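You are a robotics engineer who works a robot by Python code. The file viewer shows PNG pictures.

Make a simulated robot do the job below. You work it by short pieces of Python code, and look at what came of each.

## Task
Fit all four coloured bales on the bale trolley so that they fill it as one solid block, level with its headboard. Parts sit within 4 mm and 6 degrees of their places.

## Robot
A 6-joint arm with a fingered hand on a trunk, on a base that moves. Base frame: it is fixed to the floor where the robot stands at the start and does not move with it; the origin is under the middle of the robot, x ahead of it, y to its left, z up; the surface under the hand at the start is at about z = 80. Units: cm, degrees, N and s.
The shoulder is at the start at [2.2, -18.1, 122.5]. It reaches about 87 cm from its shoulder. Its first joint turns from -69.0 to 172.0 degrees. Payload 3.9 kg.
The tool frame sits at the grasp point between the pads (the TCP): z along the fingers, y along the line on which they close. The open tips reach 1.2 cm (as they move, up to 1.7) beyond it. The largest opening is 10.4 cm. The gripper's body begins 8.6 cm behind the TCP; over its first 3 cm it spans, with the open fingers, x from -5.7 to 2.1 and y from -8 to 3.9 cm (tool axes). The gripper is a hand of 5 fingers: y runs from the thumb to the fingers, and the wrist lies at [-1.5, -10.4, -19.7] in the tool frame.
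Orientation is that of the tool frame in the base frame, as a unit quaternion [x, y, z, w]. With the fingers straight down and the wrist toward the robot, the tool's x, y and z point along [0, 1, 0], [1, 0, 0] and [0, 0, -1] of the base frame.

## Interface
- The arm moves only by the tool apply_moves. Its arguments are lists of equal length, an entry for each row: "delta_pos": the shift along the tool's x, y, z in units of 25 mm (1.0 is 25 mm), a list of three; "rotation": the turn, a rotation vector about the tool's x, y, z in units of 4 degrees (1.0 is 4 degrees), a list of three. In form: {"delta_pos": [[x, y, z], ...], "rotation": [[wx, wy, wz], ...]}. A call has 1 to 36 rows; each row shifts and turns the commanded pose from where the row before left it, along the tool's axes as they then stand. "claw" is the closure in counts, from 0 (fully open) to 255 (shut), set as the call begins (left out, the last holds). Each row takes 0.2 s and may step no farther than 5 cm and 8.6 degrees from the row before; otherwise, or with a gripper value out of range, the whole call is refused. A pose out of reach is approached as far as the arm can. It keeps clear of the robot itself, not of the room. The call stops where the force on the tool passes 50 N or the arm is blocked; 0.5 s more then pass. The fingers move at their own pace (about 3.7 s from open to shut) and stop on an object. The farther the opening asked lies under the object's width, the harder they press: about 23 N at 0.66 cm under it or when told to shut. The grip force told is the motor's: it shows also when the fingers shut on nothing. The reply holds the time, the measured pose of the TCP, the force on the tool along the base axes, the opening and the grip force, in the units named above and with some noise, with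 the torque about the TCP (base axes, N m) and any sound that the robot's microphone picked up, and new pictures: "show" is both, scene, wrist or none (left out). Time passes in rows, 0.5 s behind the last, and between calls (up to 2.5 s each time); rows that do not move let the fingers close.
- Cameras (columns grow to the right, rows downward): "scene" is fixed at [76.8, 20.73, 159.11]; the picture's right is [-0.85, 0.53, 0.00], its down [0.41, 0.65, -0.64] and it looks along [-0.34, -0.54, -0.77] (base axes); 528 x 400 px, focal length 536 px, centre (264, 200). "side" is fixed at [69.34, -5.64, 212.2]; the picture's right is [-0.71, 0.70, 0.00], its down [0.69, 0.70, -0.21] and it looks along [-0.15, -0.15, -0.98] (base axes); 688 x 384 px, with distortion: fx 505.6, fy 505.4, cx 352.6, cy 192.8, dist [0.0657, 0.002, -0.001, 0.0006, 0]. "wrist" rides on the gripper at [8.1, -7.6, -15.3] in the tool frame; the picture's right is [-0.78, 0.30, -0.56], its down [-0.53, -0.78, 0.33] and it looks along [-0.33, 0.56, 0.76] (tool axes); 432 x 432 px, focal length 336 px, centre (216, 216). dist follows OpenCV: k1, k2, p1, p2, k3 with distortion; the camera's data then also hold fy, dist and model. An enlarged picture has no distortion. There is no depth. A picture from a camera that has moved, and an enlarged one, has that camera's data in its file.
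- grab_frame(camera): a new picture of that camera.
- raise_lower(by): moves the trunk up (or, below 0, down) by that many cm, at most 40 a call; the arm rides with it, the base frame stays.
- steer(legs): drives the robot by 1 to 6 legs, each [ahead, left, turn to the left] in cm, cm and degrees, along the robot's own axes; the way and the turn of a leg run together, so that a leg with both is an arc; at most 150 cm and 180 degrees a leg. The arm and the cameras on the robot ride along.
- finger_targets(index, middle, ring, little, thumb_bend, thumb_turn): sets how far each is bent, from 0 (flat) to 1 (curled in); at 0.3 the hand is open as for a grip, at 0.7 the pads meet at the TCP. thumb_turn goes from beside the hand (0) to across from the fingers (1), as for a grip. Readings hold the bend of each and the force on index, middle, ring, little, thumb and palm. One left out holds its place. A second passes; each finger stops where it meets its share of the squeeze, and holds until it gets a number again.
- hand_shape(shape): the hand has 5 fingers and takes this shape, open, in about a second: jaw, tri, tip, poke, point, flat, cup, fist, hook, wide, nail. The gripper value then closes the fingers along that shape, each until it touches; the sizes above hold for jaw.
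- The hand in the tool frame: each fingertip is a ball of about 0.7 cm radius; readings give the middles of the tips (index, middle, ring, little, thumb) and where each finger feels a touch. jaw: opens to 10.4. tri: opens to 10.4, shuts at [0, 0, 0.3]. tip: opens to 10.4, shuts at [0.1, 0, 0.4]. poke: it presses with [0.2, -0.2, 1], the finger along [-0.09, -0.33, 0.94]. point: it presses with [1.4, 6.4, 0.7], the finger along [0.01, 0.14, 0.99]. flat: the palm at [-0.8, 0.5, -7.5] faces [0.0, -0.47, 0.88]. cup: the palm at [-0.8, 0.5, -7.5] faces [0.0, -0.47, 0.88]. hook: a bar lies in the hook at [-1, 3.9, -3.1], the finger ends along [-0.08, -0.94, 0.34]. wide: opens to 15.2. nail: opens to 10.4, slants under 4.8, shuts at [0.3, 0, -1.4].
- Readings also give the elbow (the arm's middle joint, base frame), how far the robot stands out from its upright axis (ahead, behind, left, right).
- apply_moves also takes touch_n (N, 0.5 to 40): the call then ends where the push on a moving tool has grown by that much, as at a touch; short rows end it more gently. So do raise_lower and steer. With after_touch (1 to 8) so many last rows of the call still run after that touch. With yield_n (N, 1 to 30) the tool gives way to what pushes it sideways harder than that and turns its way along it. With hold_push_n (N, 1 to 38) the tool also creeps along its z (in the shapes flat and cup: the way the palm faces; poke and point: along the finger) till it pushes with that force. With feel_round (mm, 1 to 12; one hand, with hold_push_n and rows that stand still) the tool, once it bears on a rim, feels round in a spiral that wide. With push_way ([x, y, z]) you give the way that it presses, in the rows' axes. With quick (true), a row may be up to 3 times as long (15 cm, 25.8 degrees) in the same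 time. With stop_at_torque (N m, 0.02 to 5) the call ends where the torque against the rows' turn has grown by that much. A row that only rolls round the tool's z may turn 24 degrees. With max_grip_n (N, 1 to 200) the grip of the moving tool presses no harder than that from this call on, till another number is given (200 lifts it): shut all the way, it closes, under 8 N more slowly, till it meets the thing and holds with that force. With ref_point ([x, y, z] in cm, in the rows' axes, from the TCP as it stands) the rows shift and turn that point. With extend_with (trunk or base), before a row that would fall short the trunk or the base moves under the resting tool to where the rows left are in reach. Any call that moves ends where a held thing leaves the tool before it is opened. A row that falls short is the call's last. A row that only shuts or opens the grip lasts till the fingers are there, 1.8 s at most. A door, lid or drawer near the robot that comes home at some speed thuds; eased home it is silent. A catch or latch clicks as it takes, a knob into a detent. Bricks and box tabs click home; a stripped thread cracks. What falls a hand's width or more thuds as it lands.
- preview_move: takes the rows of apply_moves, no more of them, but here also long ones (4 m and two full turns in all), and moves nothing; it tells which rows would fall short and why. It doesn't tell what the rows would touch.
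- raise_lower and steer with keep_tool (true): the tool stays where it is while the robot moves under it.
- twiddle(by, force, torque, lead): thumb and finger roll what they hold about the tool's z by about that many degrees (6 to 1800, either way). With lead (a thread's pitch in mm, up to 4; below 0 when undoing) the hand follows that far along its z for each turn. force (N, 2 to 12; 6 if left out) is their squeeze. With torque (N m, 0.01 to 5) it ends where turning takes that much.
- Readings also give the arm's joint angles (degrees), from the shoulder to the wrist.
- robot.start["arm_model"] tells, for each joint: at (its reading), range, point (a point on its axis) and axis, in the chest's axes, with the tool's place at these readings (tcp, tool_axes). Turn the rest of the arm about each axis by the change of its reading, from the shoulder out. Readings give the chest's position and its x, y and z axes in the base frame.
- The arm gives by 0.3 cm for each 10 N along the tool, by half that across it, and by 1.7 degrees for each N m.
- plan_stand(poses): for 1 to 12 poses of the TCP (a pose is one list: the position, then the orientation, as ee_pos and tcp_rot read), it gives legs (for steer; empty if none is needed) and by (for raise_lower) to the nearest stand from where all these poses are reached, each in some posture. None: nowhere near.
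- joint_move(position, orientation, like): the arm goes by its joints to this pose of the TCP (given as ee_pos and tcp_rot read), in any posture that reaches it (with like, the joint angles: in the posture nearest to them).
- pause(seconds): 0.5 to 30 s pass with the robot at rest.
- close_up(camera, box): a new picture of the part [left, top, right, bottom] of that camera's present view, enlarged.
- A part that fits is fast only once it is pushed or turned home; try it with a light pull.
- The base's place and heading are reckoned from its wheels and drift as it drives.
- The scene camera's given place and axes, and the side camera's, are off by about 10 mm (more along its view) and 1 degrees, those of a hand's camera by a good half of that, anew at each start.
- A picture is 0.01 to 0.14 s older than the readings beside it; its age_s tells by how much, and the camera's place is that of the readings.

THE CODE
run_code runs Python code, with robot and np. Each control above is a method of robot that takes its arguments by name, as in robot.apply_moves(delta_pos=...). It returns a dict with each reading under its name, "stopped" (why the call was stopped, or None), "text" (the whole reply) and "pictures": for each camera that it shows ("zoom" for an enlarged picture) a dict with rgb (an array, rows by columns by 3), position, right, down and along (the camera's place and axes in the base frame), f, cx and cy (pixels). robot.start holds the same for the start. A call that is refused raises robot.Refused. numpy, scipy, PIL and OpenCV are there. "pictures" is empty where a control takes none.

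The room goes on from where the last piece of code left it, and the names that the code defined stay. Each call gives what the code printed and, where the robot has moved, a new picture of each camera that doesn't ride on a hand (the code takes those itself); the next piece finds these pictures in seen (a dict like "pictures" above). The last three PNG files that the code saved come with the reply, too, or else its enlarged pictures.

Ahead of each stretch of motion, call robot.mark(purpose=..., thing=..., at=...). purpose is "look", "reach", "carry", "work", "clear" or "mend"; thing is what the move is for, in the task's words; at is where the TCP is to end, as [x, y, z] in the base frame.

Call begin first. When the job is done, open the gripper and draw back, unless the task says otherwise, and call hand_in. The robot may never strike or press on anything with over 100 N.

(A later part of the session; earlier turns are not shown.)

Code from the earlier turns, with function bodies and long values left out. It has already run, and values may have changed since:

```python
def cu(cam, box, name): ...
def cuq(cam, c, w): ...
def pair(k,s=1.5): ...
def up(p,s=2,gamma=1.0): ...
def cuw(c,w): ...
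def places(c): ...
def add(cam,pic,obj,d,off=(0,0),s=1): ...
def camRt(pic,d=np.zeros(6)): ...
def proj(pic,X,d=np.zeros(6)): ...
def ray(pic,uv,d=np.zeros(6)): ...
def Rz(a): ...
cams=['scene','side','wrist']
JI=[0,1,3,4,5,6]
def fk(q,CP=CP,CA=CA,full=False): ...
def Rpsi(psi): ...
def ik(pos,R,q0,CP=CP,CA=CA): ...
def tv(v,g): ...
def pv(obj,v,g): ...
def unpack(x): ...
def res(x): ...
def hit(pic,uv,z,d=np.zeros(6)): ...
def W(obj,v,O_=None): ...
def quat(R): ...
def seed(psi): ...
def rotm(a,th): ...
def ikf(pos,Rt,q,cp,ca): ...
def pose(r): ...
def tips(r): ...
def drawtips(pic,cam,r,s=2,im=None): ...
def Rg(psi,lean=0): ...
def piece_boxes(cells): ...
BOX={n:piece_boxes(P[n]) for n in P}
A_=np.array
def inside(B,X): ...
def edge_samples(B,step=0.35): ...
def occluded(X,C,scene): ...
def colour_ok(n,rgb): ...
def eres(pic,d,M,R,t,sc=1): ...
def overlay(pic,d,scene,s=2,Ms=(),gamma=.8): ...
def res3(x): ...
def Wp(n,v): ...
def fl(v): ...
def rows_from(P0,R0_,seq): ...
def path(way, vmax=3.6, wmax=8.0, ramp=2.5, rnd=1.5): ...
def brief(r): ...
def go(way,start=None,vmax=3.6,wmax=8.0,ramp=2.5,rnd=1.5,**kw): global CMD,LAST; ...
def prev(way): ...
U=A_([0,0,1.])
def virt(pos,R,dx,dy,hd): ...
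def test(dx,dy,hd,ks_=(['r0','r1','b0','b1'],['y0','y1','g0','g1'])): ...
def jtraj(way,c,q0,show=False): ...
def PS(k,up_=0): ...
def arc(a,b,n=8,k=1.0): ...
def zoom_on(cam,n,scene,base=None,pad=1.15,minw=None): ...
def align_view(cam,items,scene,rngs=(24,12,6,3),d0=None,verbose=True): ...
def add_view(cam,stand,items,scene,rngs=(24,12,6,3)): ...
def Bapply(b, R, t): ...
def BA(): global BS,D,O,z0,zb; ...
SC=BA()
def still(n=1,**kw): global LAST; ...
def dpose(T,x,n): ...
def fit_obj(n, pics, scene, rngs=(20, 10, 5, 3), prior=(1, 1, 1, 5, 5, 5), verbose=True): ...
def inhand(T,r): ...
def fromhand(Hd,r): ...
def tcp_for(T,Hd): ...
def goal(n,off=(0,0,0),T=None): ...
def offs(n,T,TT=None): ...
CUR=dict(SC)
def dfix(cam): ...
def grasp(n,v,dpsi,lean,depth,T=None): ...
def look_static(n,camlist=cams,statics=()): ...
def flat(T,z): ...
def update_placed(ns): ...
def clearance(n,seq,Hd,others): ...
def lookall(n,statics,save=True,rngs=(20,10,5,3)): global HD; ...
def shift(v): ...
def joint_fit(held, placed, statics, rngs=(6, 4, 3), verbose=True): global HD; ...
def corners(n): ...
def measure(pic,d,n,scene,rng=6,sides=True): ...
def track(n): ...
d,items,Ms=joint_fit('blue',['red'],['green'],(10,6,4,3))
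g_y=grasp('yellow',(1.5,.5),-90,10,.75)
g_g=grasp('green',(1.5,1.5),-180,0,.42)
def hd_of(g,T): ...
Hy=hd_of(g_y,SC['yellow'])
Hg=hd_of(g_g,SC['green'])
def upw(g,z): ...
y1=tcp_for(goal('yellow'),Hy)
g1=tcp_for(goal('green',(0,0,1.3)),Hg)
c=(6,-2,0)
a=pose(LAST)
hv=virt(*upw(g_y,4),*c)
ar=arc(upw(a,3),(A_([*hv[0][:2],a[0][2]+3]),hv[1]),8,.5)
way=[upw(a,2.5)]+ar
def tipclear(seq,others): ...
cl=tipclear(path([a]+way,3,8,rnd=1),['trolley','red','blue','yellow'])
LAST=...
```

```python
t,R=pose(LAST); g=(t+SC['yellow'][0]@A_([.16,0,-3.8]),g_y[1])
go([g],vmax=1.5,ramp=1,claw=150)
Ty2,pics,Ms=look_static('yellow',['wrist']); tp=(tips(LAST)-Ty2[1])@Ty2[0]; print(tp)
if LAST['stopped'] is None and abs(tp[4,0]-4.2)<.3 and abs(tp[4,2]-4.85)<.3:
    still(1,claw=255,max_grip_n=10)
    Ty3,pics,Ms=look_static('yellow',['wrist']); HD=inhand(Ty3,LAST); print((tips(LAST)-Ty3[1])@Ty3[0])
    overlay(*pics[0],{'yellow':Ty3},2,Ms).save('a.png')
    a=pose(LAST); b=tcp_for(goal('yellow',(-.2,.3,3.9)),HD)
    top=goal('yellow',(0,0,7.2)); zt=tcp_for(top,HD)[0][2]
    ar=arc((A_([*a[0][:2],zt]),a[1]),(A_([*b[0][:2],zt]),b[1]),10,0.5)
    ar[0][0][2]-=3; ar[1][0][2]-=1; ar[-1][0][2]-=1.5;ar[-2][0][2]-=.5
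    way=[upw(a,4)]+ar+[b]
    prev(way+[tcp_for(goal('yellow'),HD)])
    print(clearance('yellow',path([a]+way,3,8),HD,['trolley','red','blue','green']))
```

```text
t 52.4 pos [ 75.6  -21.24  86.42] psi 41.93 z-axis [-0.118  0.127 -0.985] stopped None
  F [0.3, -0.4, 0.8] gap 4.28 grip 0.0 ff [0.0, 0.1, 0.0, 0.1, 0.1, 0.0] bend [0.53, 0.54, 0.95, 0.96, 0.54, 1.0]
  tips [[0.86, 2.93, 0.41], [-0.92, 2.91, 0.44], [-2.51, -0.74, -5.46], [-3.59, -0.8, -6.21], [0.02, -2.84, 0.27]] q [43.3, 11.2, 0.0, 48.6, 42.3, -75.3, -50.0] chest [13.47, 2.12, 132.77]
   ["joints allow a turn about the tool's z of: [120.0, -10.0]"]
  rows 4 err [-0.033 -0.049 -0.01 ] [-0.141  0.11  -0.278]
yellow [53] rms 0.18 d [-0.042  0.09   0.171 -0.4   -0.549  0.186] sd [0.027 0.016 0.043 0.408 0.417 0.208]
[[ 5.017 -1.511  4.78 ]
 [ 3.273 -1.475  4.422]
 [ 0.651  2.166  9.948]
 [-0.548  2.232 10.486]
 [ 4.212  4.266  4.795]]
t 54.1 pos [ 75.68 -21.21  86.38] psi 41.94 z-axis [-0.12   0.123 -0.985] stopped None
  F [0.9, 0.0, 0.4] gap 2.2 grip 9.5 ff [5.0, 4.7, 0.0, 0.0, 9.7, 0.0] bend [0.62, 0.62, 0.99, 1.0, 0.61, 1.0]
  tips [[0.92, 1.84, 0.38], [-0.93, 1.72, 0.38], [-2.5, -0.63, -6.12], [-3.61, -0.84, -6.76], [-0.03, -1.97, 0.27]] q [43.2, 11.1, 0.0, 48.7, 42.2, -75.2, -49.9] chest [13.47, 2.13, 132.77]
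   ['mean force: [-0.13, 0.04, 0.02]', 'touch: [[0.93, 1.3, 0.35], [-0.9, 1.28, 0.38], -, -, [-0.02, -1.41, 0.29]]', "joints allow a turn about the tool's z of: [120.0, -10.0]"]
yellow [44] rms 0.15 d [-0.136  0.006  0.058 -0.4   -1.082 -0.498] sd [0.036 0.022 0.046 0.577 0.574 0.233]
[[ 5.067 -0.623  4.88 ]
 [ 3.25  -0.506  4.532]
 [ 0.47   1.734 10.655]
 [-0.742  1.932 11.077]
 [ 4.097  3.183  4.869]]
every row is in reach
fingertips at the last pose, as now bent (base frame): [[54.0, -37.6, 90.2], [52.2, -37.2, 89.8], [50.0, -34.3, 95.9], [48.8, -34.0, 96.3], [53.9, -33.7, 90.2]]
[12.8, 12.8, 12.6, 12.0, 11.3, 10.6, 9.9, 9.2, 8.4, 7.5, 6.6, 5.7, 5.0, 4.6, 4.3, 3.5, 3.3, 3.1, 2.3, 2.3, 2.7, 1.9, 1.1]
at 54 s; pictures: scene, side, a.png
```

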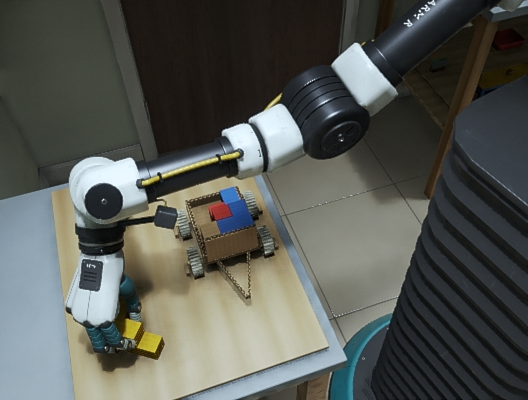

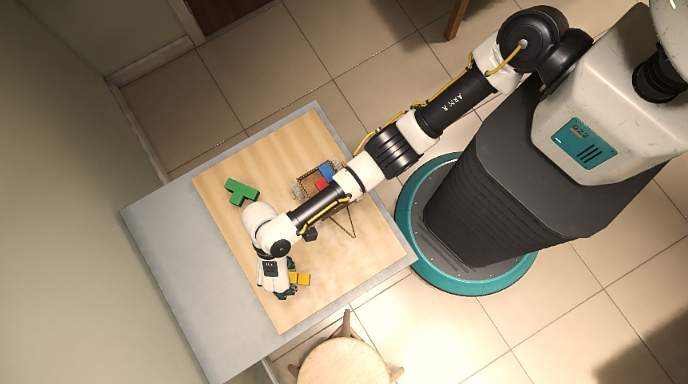

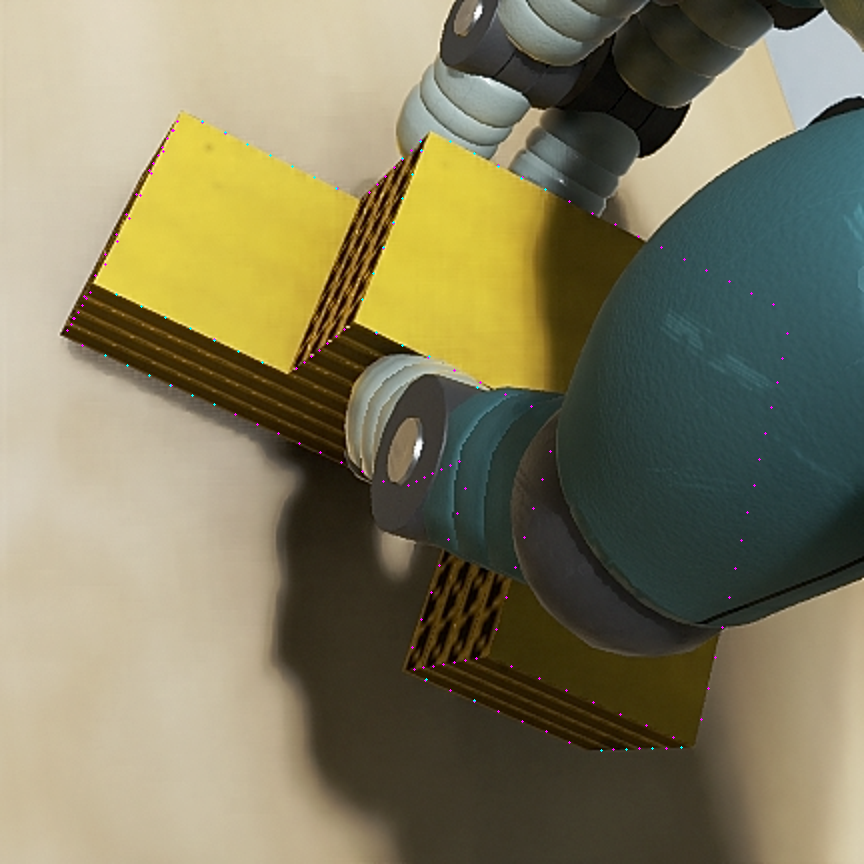

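```python
robot.mark(purpose='carry',thing='yellow bale',at=fl(tcp_for(goal('yellow'),HD)[0]))
go(way,vmax=2.6,wmax=8)
CUR['yellow']=fromhand(HD,LAST)
def track(n):
    pics=[(zoom_on(c,n,CUR),dfix(c)) for c in cams[:2]]; CUR[n],_=fit_obj(n,pics,CUR,(20,12,6,4),(.5,.5,.5,2,2,3),True)
def check(n,placed,statics):
    global d,items,Ms
    CUR[n]=fromhand(HD,LAST); track(n); d,items,Ms=joint_fit(n,placed,statics); print(corners(n))
    for (c,z,k),M in zip(items,Ms):
        if k==n: overlay(z,d[c],CUR,2,[M]).save(f'{c}.png')
check('yellow',['red','blue'],['green'])
```

```text
t 60.0 pos [ 53.57 -35.96  94.27] psi -101.86 z-axis [ 0.192 -0.016 -0.981] stopped None
  F [0.0, -0.2, -0.3] gap 2.09 grip 10.6 ff [5.1, 4.2, 0.0, 0.0, 9.3, 0.1] bend [0.62, 0.62, 1.0, 1.0, 0.61, 1.0]
  tips [[0.84, 1.7, 0.38], [-0.91, 1.7, 0.43], [-2.53, -0.44, -6.57], [-3.67, -0.63, -7.02], [-0.03, -1.97, 0.27]] q [5.1, 9.6, 0.0, 109.3, -29.2, -109.2, 94.0] chest [13.32, 2.15, 132.75]
   ['touch: [[0.76, 1.19, 0.41], [-0.96, 1.19, 0.47], -, -, [0.01, -1.46, 0.34]]', "joints allow a turn about the tool's z of: [10.0, -100.0]"]
  rows 23 err [ 0.06  -0.072 -0.163] [ 0.404 -0.24   0.482]
yellow [51, 28] rms 0.19 d [-0.443 -0.111 -0.057 -1.207  0.598  0.704] sd [0.01  0.018 0.022 0.235 0.258 0.215]
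rms 0.24 [('sc', 't', 52), ('sc', 'r', 39), ('sc', 'b', 46), ('sc', 'y', 50), ('si', 't', 53), ('si', 'r', 33), ('si', 'b', 44), ('si', 'y', 29), ('wr', 't', 13), ('wr', 'r', 45), ('wr', 'b', 20), ('wr', 'y', 48), ('wr', 'g', 25)]
  trolley moved [-0.01   0.001 -0.    -0.     0.    -0.124] sd [0.009 0.006 0.002 0.01  0.01  0.131]
  red moved [-0.002 -0.006  0.    -0.    -0.     0.106] sd [0.007 0.007 0.002 0.01  0.01  0.145] [-0.095 -0.014  0.001] [0.022 0.001 0.427]
  blue moved [-0.002 -0.003  0.     0.    -0.     0.061] sd [0.006 0.006 0.002 0.01  0.01  0.112] [-0.085 -0.047 -0.002] [-0.036  0.044  0.603]
  yellow moved [ 0.    -0.002  0.003 -0.065  0.152  0.022] sd [0.009 0.012 0.018 0.16  0.226 0.161] [0.11  0.553 3.694] [ 0.954 -0.317  1.333]
[[ 3.     4.     1.     0.064  0.642  3.747]
 [ 3.     3.     1.     0.13   0.643  3.701]
 [ 3.     2.     1.     0.195  0.644  3.654]
 [ 2.     4.    -0.     0.08   0.623  3.731]
 [ 2.     4.     1.     0.065  0.577  3.731]
 [ 2.     3.    -0.     0.145  0.624  3.685]
 [ 2.     3.     1.     0.13   0.578  3.685]
 [ 2.     2.     1.     0.196  0.579  3.638]
 [ 1.     4.    -0.     0.081  0.558  3.715]
 [ 1.     4.     1.     0.066  0.512  3.715]
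 [ 1.     3.    -0.     0.146  0.559  3.669]
 [ 1.     3.     1.     0.131  0.513  3.669]
 [ 0.     4.    -0.     0.082  0.493  3.699]
 [ 0.     3.    -0.     0.147  0.494  3.653]]
at 60 s; pictures: scene, side, scene.png, side.png, wrist.png
```

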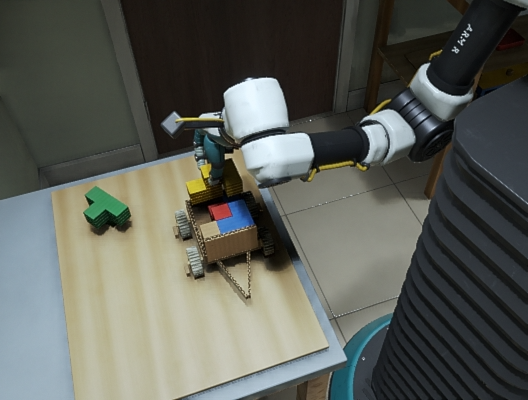

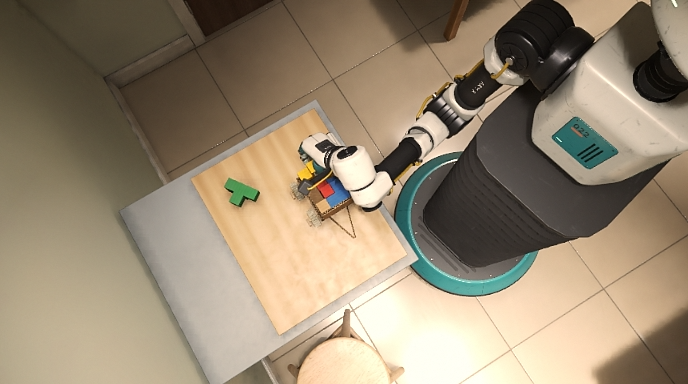

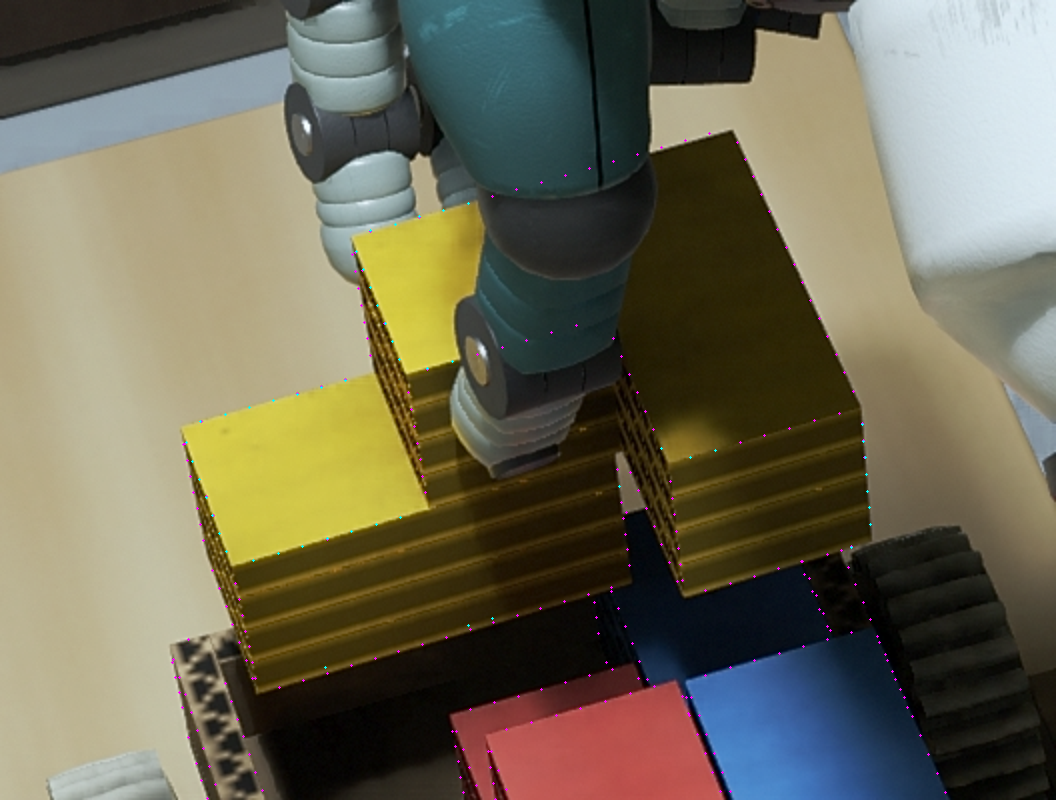

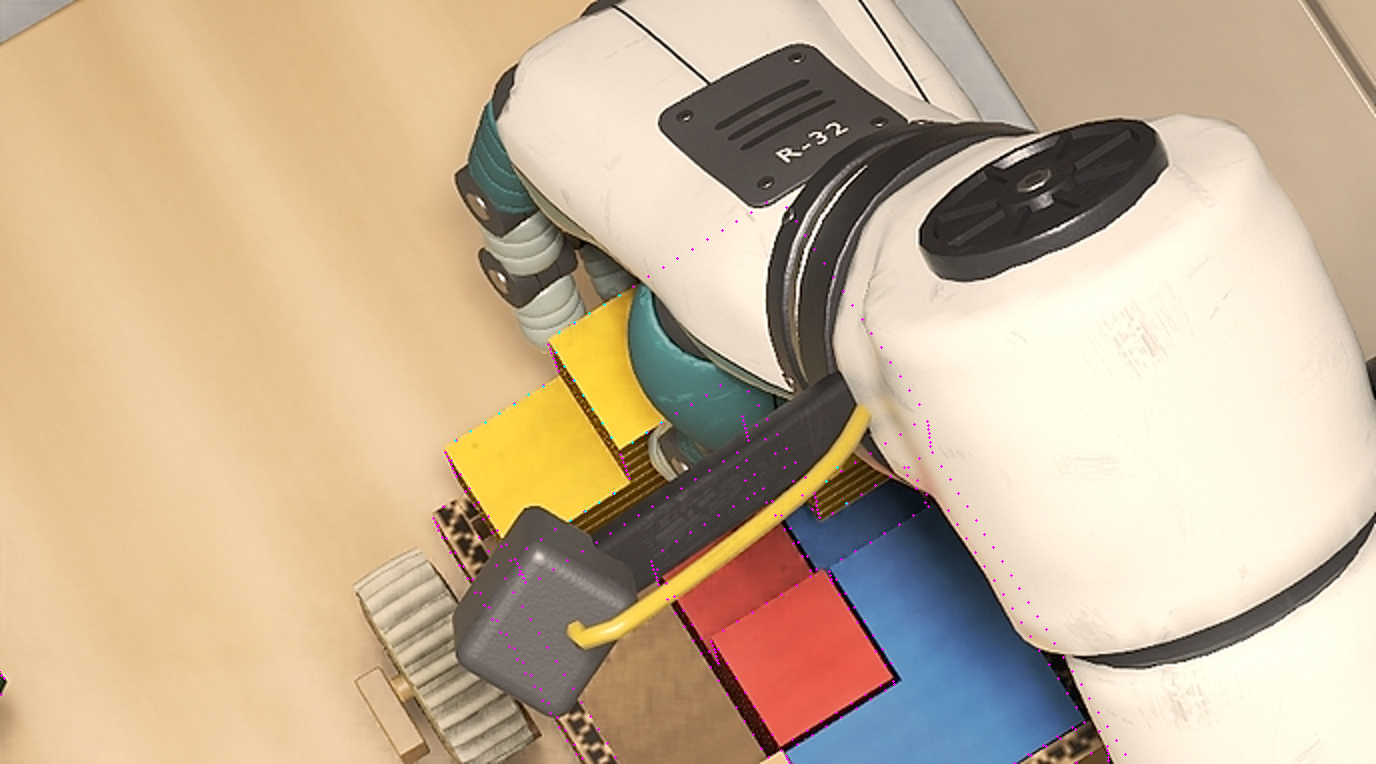

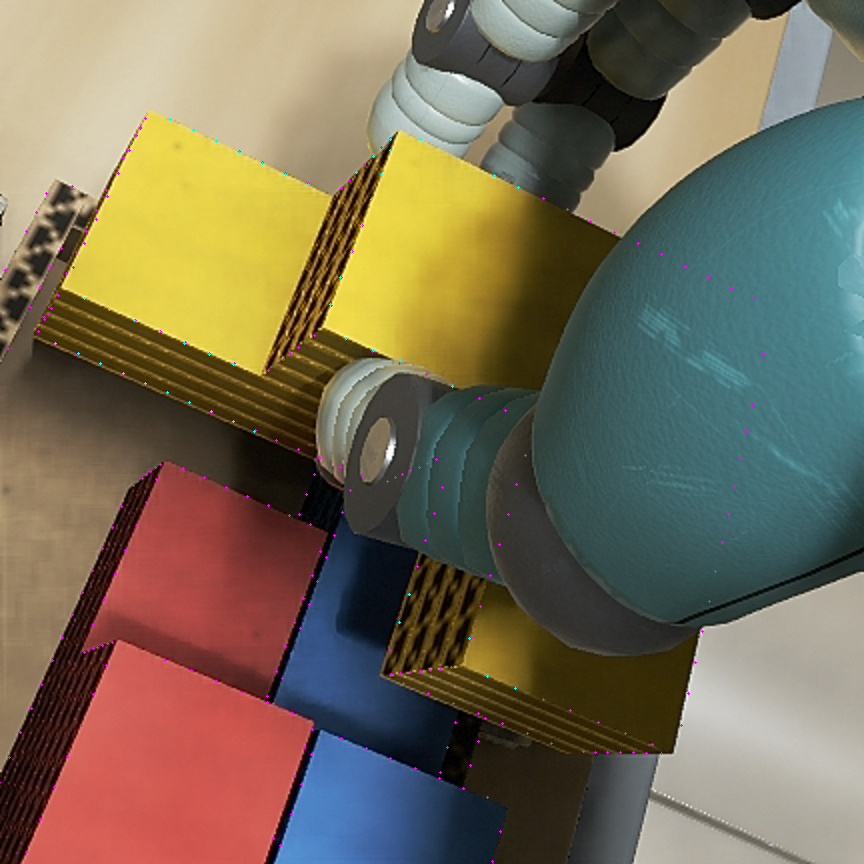

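```python
ws=[tcp_for(goal('yellow',o),HD) for o in [(-.35,.3,3.15),(-.3,.18,2.4),(0.0,0.0,2.15)]]
go(ws,vmax=.3,wmax=.7,ramp=1,rnd=.5,touch_n=4)
check('yellow',['red','blue'],['green'])
```

```text
t 61.9 pos [ 53.73 -35.43  92.76] psi -103.30 z-axis [ 0.199 -0.01  -0.98 ] stopped None
  F [-0.1, 0.0, 0.0] gap 2.09 grip 10.1 ff [5.0, 4.4, 0.0, 0.0, 9.3, 0.0] bend [0.62, 0.62, 1.0, 1.0, 0.61, 1.0]
  tips [[0.84, 1.7, 0.38], [-0.91, 1.7, 0.43], [-2.53, -0.44, -6.57], [-3.67, -0.63, -7.02], [-0.03, -1.97, 0.27]] q [4.7, 8.6, 0.0, 107.3, -29.3, -107.6, 96.4] chest [13.32, 2.15, 132.75]
   ['touch: [[0.8, 1.19, 0.42], [-0.82, 1.15, 0.37], -, -, [0.02, -1.47, 0.3]]', "joints allow a turn about the tool's z of: [10.0, -220.0]"]
  rows 8 err [-0.033  0.061  0.039] [-0.183  0.103 -0.111]
yellow [39, 28] rms 0.22 d [ 0.05  -0.137 -0.046  0.188 -0.138  0.07 ] sd [0.012 0.019 0.024 0.25  0.307 0.283]
rms 0.23 [('sc', 't', 51), ('sc', 'r', 37), ('sc', 'b', 38), ('sc', 'y', 40), ('si', 't', 51), ('si', 'r', 31), ('si', 'b', 37), ('si', 'y', 23), ('wr', 't', 14), ('wr', 'r', 40), ('wr', 'b', 14), ('wr', 'y', 44), ('wr', 'g', 7)]
  trolley moved [ 0.006 -0.001  0.    -0.     0.     0.024] sd [0.01  0.007 0.002 0.01  0.01  0.14 ]
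  red moved [ 0.005 -0.007  0.    -0.     0.     0.042] sd [0.008 0.008 0.002 0.01  0.01  0.19 ] [-0.095 -0.008  0.001] [0.023 0.001 0.446]
  blue moved [ 0.    -0.005 -0.    -0.    -0.    -0.022] sd [0.007 0.007 0.002 0.01  0.01  0.157] [-0.08  -0.043 -0.002] [-0.036  0.044  0.557]
  yellow moved [ 0.007  0.037  0.043 -0.039 -0.026  0.044] sd [0.012 0.017 0.025 0.199 0.303 0.227] [-0.023  0.039  2.184] [ 0.02   0.068 -0.021]
[[ 3.     4.     1.    -0.023  0.037  2.18 ]
 [ 3.     3.     1.    -0.024  0.037  2.179]
 [ 3.     2.     1.    -0.025  0.037  2.178]
 [ 2.     4.    -0.    -0.026  0.039  2.183]
 [ 2.     4.     1.    -0.023  0.038  2.183]
 [ 2.     3.     0.    -0.027  0.039  2.182]
 [ 2.     3.     1.    -0.024  0.038  2.182]
 [ 2.     2.     1.    -0.025  0.038  2.181]
 [ 1.     4.     0.    -0.026  0.04   2.187]
 [ 1.     4.     1.    -0.023  0.039  2.187]
 [ 1.     3.     0.    -0.027  0.04   2.186]
 [ 1.     3.     1.    -0.024  0.039  2.186]
 [ 0.     4.     0.    -0.026  0.041  2.19 ]
 [ 0.     3.     0.    -0.027  0.041  2.189]]
at 62 s; pictures: scene, side, scene.png, side.png, wrist.png
```

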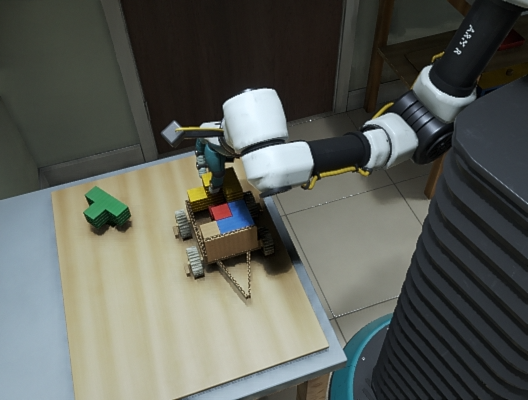

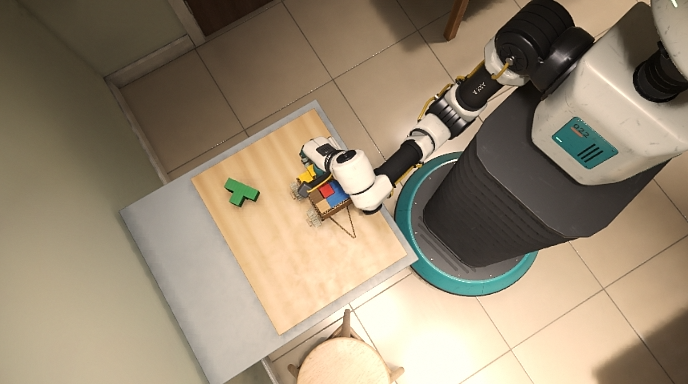

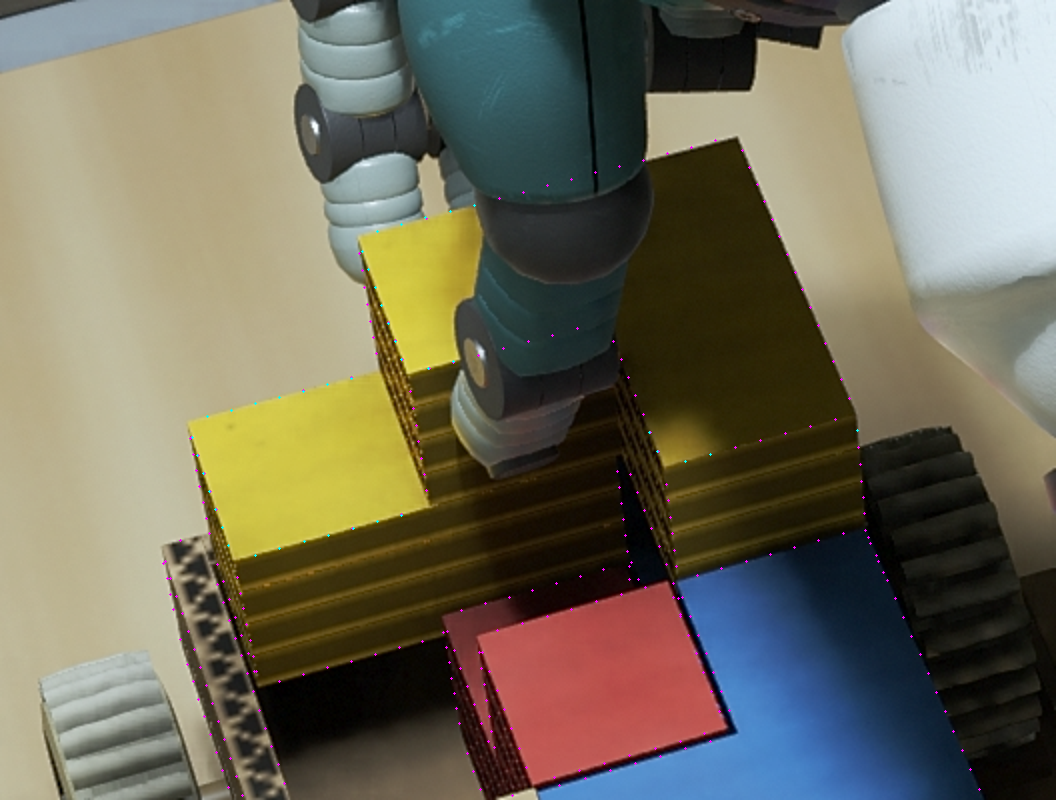

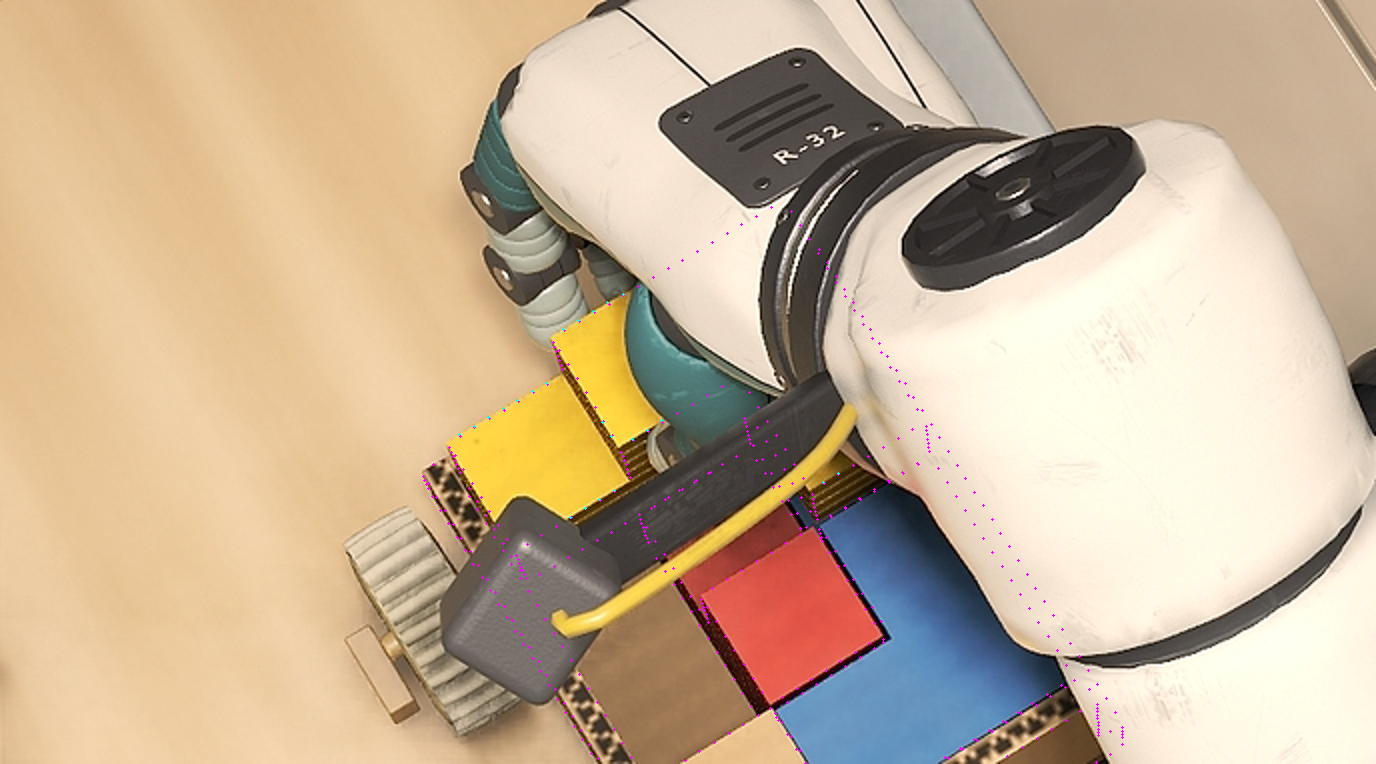

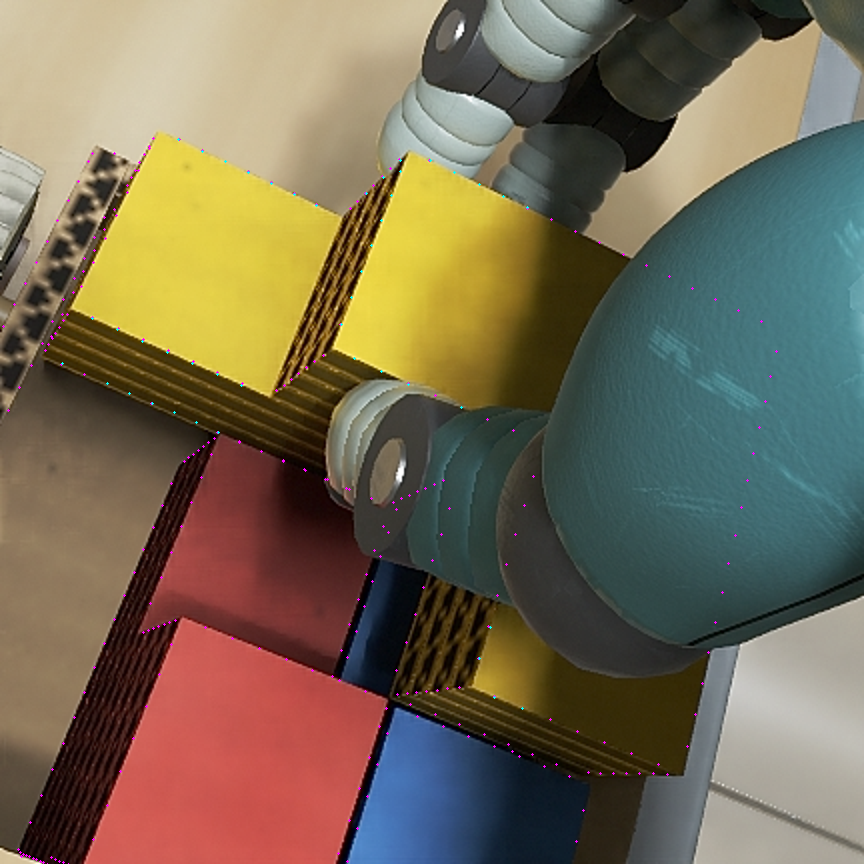

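```python
go([shift([.04,-.05,-.25]),shift([.04,-.03,-2.24])],vmax=.25,wmax=.7,ramp=1,rnd=.5,touch_n=4)
check('yellow',['red','blue'],['green'])
```

```text
t 64.2 pos [ 53.76 -35.48  90.65] psi -103.19 z-axis [ 0.197 -0.009 -0.98 ] stopped None
  F [-0.2, 0.9, 0.0] gap 2.03 grip 10.1 ff [4.8, 5.0, 0.0, 0.0, 9.8, 0.1] bend [0.62, 0.62, 1.0, 1.0, 0.61, 1.0]
  tips [[0.9, 1.67, 0.44], [-0.79, 1.69, 0.31], [-2.53, -0.44, -6.57], [-3.67, -0.63, -7.02], [-0.03, -1.97, 0.27]] q [3.4, 7.9, 0.0, 104.6, -29.5, -104.1, 98.4] chest [13.31, 2.16, 132.75]
   ['touch: [[0.86, 1.21, 0.43], [-0.86, 1.08, 0.38], -, -, [0.04, -1.56, 0.28]]', "joints allow a turn about the tool's z of: [20.0, -230.0]"]
  rows 10 err [ 0.062 -0.089  0.13 ] [0.002 0.112 0.114]
yellow [39, 28] rms 0.17 d [-0.027  0.173 -0.009  0.821 -0.886 -0.1  ] sd [0.012 0.019 0.024 0.24  0.289 0.272]
rms 0.23 [('sc', 't', 51), ('sc', 'r', 37), ('sc', 'b', 37), ('sc', 'y', 39), ('si', 't', 51), ('si', 'r', 31), ('si', 'b', 37), ('si', 'y', 27), ('wr', 't', 13), ('wr', 'r', 45), ('wr', 'b', 11), ('wr', 'y', 44), ('wr', 'g', 12)]
  trolley moved [ 0.021 -0.002 -0.    -0.     0.     0.009] sd [0.01  0.007 0.002 0.01  0.01  0.14 ]
  red moved [ 0.023  0.036  0.    -0.    -0.    -0.036] sd [0.007 0.007 0.002 0.01  0.01  0.155] [-0.089 -0.046  0.001] [0.023 0.001 0.4  ]
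  blue moved [-0.008 -0.001  0.    -0.    -0.    -0.485] sd [0.007 0.007 0.002 0.01  0.01  0.166] [-0.053 -0.039 -0.002] [-0.036  0.045  0.063]
  yellow moved [ 0.004  0.004  0.005 -0.086  0.305 -0.2  ] sd [0.011 0.014 0.024 0.227 0.342 0.234] [ 0.025 -0.081  0.067] [-0.8    0.366 -0.217]
[[ 3.     4.     1.     0.031 -0.099  0.017]
 [ 3.     3.     1.     0.02  -0.099  0.056]
 [ 3.     2.     1.     0.01  -0.098  0.095]
 [ 2.     4.    -0.     0.013 -0.127  0.035]
 [ 2.     4.     1.     0.031 -0.088  0.035]
 [ 2.     3.     0.     0.002 -0.127  0.074]
 [ 2.     3.     1.     0.02  -0.088  0.074]
 [ 2.     2.     1.     0.01  -0.087  0.113]
 [ 1.     4.     0.     0.013 -0.116  0.053]
 [ 1.     4.     1.     0.031 -0.077  0.052]
 [ 1.     3.    -0.     0.002 -0.116  0.092]
 [ 1.     3.     1.     0.02  -0.077  0.092]
 [ 0.     4.     0.     0.013 -0.106  0.071]
 [-0.     3.    -0.     0.003 -0.105  0.11 ]]
at 64 s; pictures: scene, side, scene.png, side.png, wrist.png
```

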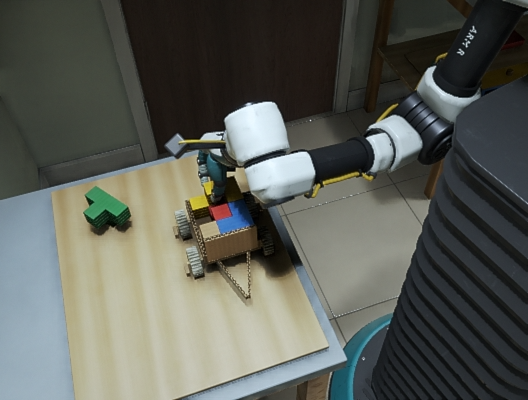

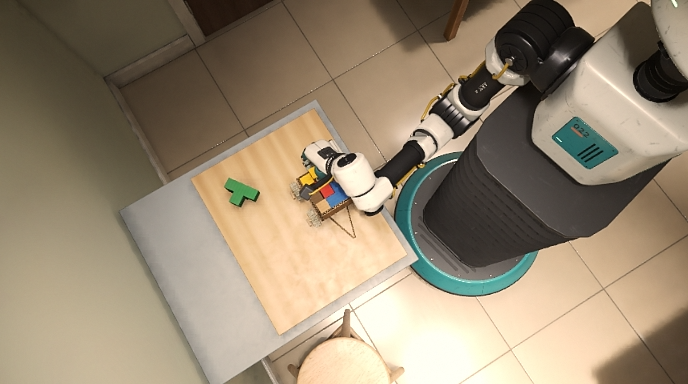

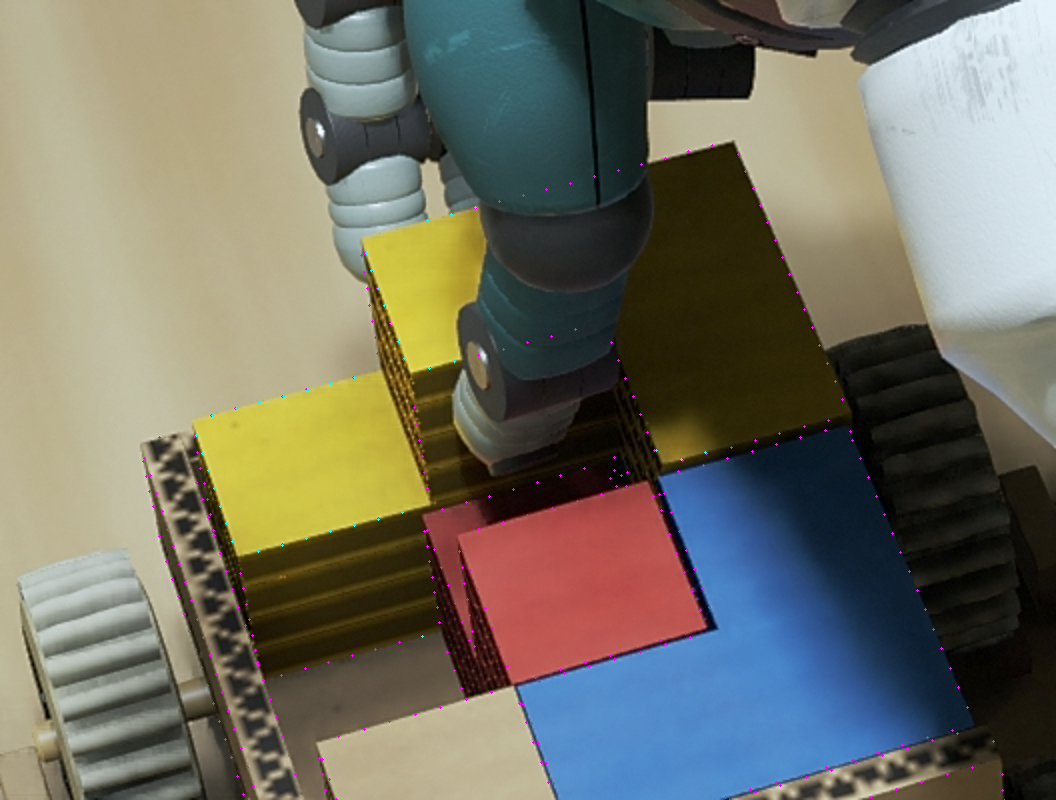

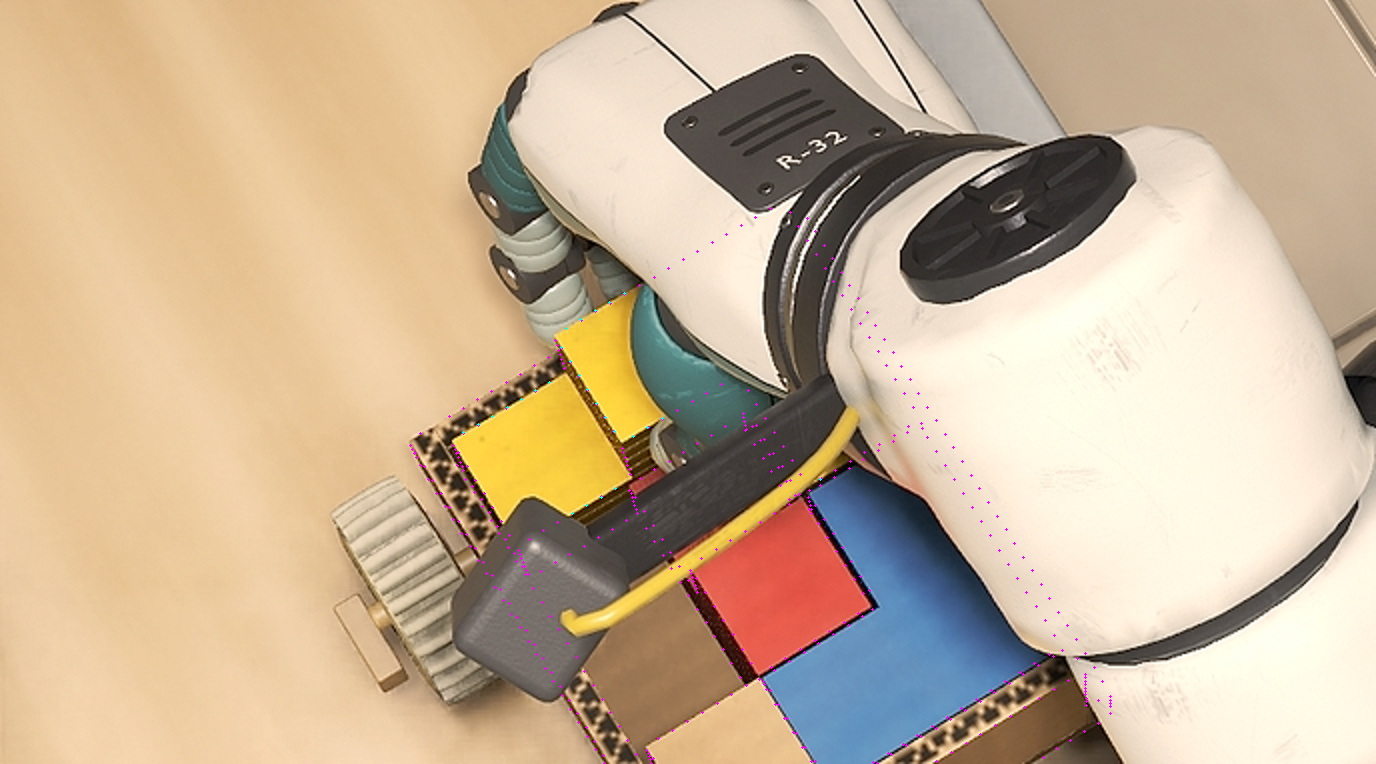

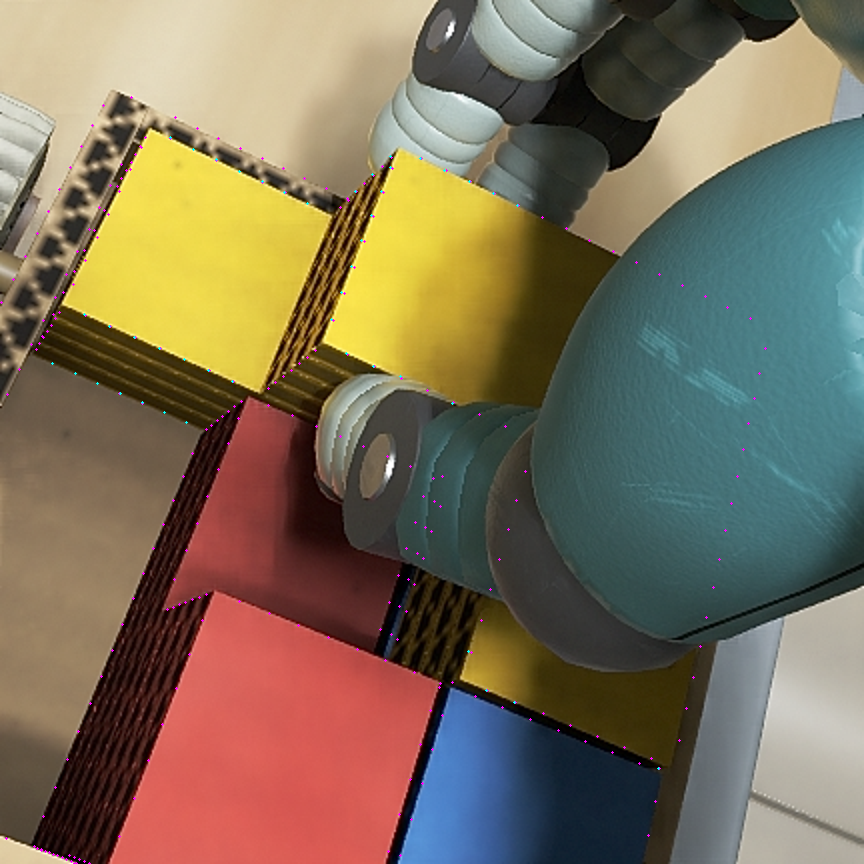

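```python
go([shift([0.01,.15,-.06])],vmax=.2,wmax=.7,ramp=1,touch_n=5)
CUR['yellow']=fromhand(HD,LAST); track('yellow'); d,items,Ms=joint_fit('yellow',['red','blue'],['green']); print(corners('yellow')[[2,5,7,11,13]])
```

```text
t 65.0 pos [ 53.73 -35.44  90.58] psi -103.18 z-axis [ 0.199 -0.009 -0.98 ] stopped None
  F [0.6, 0.7, 1.3] gap 2.02 grip 10.2 ff [4.9, 4.7, 0.0, 0.0, 10.0, 0.0] bend [0.62, 0.62, 1.0, 1.0, 0.61, 1.0]
  tips [[0.9, 1.67, 0.44], [-0.79, 1.69, 0.31], [-2.53, -0.44, -6.57], [-3.67, -0.63, -7.02], [0.1, -1.93, 0.31]] q [3.3, 8.2, 0.0, 104.6, -29.1, -104.1, 98.6] chest [13.31, 2.18, 132.75]
   ['touch: [[0.84, 1.2, 0.44], [-0.78, 1.19, 0.39], -, -, [0.16, -1.47, 0.28]]', "joints allow a turn about the tool's z of: [20.0, -230.0]"]
  rows 2 err [ 0.013  0.184 -0.01 ] [-0.013 -0.113 -0.001]
yellow [38, 21] rms 0.16 d [ 0.033 -0.137  0.025  0.396  0.587 -0.899] sd [0.025 0.021 0.029 0.227 0.582 0.346]
rms 0.17 [('sc', 't', 51), ('sc', 'r', 37), ('sc', 'b', 37), ('sc', 'y', 38), ('si', 't', 51), ('si', 'r', 26), ('si', 'b', 37), ('si', 'y', 21), ('wr', 't', 13), ('wr', 'r', 42), ('wr', 'b', 11), ('wr', 'y', 41), ('wr', 'g', 15)]
  trolley moved [-0.001 -0.001 -0.    -0.     0.     0.019] sd [0.01  0.007 0.002 0.01  0.01  0.138]
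  red moved [ 0.006 -0.     0.    -0.     0.    -0.107] sd [0.007 0.007 0.002 0.01  0.01  0.139] [-0.095 -0.048  0.001] [0.023 0.001 0.274]
  blue moved [ 0.015 -0.001 -0.    -0.    -0.     0.099] sd [0.008 0.008 0.002 0.01  0.01  0.17 ] [-0.068 -0.044 -0.002] [-0.036  0.045  0.143]
  yellow moved [ 0.005 -0.013 -0.011 -0.066 -0.108  0.198] sd [0.02  0.016 0.023 0.178 0.455 0.221] [-0.007  0.022  0.01 ] [-1.025 -0.055 -0.943]
[[ 3.     2.     1.    -0.068 -0.042  0.08 ]
 [ 2.     3.     0.    -0.019 -0.047  0.027]
 [ 2.     2.     1.    -0.067  0.004  0.077]
 [ 1.     3.     1.    -0.021  0.049  0.023]
 [-0.     3.     0.    -0.018  0.045  0.021]]
at 65 s; pictures: scene, side, 383_zoom.png, 384_zoom.png, 385_zoom.png
```

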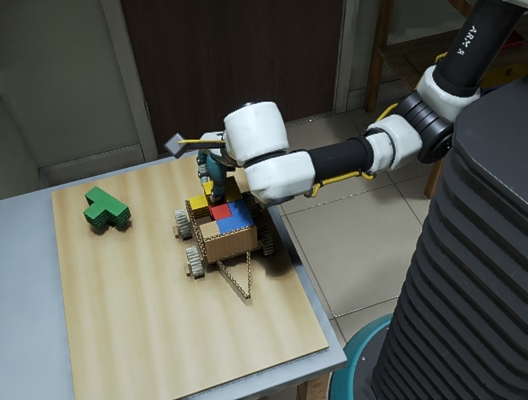

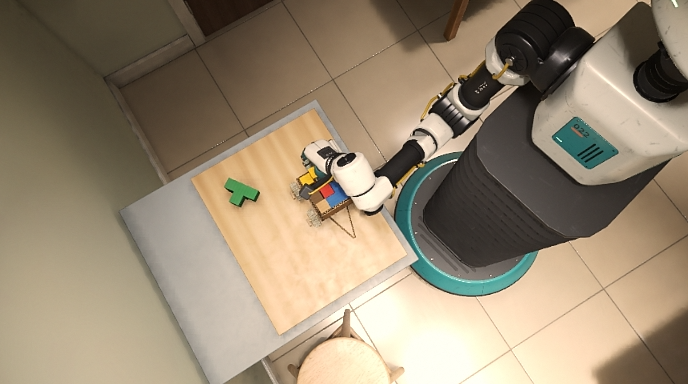

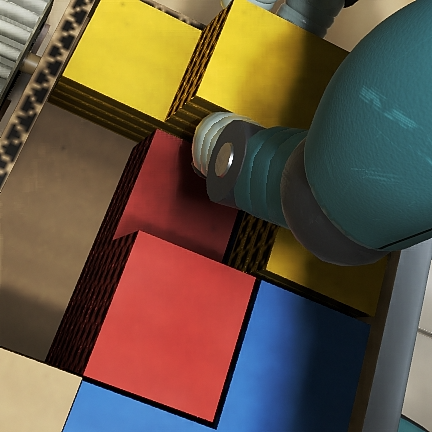

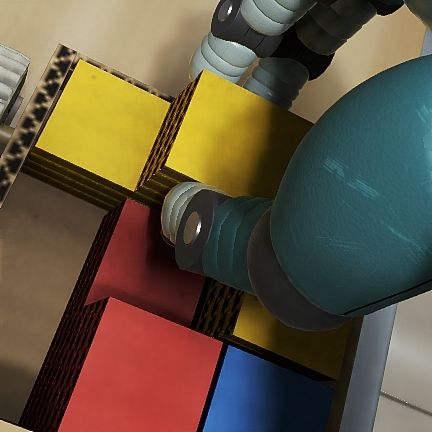

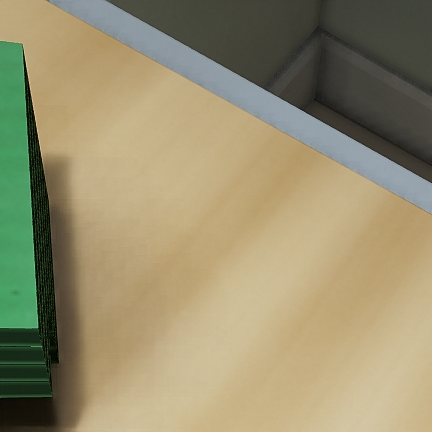

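```python
a=pose(LAST)
robot.mark(purpose='clear',thing='yellow bale',at=fl(a[0]+3*U))
still(1,claw=167)
if LAST['finger_gap']>3.1:
    go([upw(pose(LAST),3)],vmax=1.5,ramp=1)
    robot.mark(purpose='reach',thing='green bale',at=fl(g_g[0]))
    a=pose(LAST); hv=upw(g_g,2.8); m=arc(a,hv,5,0)[2]; m[0][2]=a[0][2]
    go([m,hv],vmax=2.2,wmax=6,claw=0)
    Tg,pics,Ms=look_static('green',['wrist'])
    overlay(*pics[0],{'green':Tg},2,Ms).save('a.png')
    print('tips in piece frame',(tips(LAST)-Tg[1])@Tg[0])
    update_placed(['red','blue','yellow'])
    overlay(zoom_on('side','trolley',CUR),dfix('side'),CUR).save('b.png')
    overlay(zoom_on('scene','trolley',CUR),dfix('scene'),CUR).save('c.png')
```

```text
t 66.3 pos [ 53.72 -35.66  90.49] psi -103.18 z-axis [ 0.199 -0.009 -0.98 ] stopped None
  F [0.0, 0.9, 0.1] gap 3.55 grip 0.1 ff [0.1, 0.0, 0.1, 0.1, 0.1, 0.0] bend [0.56, 0.56, 0.96, 0.97, 0.57, 1.0]
  tips [[0.84, 2.55, 0.36], [-0.8, 2.61, 0.51], [-2.43, -0.75, -5.71], [-3.56, -0.86, -6.38], [0.02, -2.63, 0.33]] q [3.2, 8.3, 0.0, 104.5, -29.0, -103.9, 98.7] chest [13.31, 2.15, 132.75]
   ['mean force: [-0.29, 0.18, 0.53]', "joints allow a turn about the tool's z of: [20.0, -230.0]"]
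t 67.5 pos [ 53.7  -35.7   93.47] psi -103.18 z-axis [ 0.199 -0.009 -0.98 ] stopped None
  F [-0.3, 0.5, -0.3] gap 3.55 grip 0.0 ff [0.0, 0.0, 0.0, 0.1, 0.0, 0.0] bend [0.56, 0.56, 0.95, 0.96, 0.57, 1.0]
  tips [[0.84, 2.55, 0.36], [-0.8, 2.61, 0.51], [-2.47, -0.68, -5.55], [-3.57, -0.82, -6.21], [0.02, -2.63, 0.33]] q [5.1, 9.0, 0.0, 108.2, -29.1, -108.8, 95.8] chest [13.33, 2.15, 132.75]
   ["joints allow a turn about the tool's z of: [10.0, -120.0]"]
  rows 4 err [-0.02 -0.04 -0.02] [0. 0. 0.]
t 70.8 pos [ 69.43 -46.54  89.42] psi -68.80 z-axis [ 0.    -0.002 -1.   ] stopped None
  F [0.8, -0.5, 0.3] gap 9.86 grip 0.1 ff [0.0, 0.1, 0.1, 0.1, 0.1, 0.1] bend [0.3, 0.3, 0.95, 0.96, 0.34, 0.97]
  tips [[0.87, 5.75, 0.28], [-0.82, 5.9, 0.4], [-2.47, -0.68, -5.55], [-3.57, -0.82, -6.21], [0.02, -5.93, 0.18]] q [29.6, 19.0, 0.0, 63.1, -16.2, -75.7, 63.4] chest [13.37, 2.09, 132.77]
   ["joints allow a turn about the tool's z of: [40.0, -110.0]"]
  rows 12 err [ 0.047 -0.071 -0.02 ] [-0.113 -0.021 -0.177]
green [61] rms 0.32 d [ 0.394  0.408  0.022 -0.836  0.316  0.235] sd [0.01  0.026 0.055 0.298 0.257 0.132]
tips in piece frame [[-2.024  3.919  7.843]
 [-2.161  5.609  7.705]
 [ 4.374  7.272 13.701]
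 [ 4.516  8.377 14.352]
 [ 9.66   4.686  8.048]]
trolley [53, 53] rms 0.09 d [ 0.006 -0.003  0.    -0.     0.     0.029] sd [0.011 0.007 0.002 0.01  0.01  0.141]
red [33, 18] rms 0.23 d [ 0.001  0.007  0.    -0.    -0.     0.045] sd [0.011 0.009 0.002 0.01  0.01  0.252]
blue [58, 42] rms 0.20 d [-0.011 -0.004 -0.    -0.     0.    -0.136] sd [0.008 0.008 0.002 0.01  0.01  0.164]
yellow [75, 2] rms 0.23 d [ 0.014  0.008  0.    -0.     0.    -0.377] sd [0.006 0.006 0.002 0.01  0.01  0.122]
red [-0.089 -0.057  0.   ] [0.   0.   0.29]
blue [-0.054 -0.043 -0.   ] [ 0.    -0.    -0.023]
yellow [-0.007 -0.048  0.   ] [ 0.    -0.    -1.348]
at 71 s; pictures: scene, side, a.png, b.png, c.png
```

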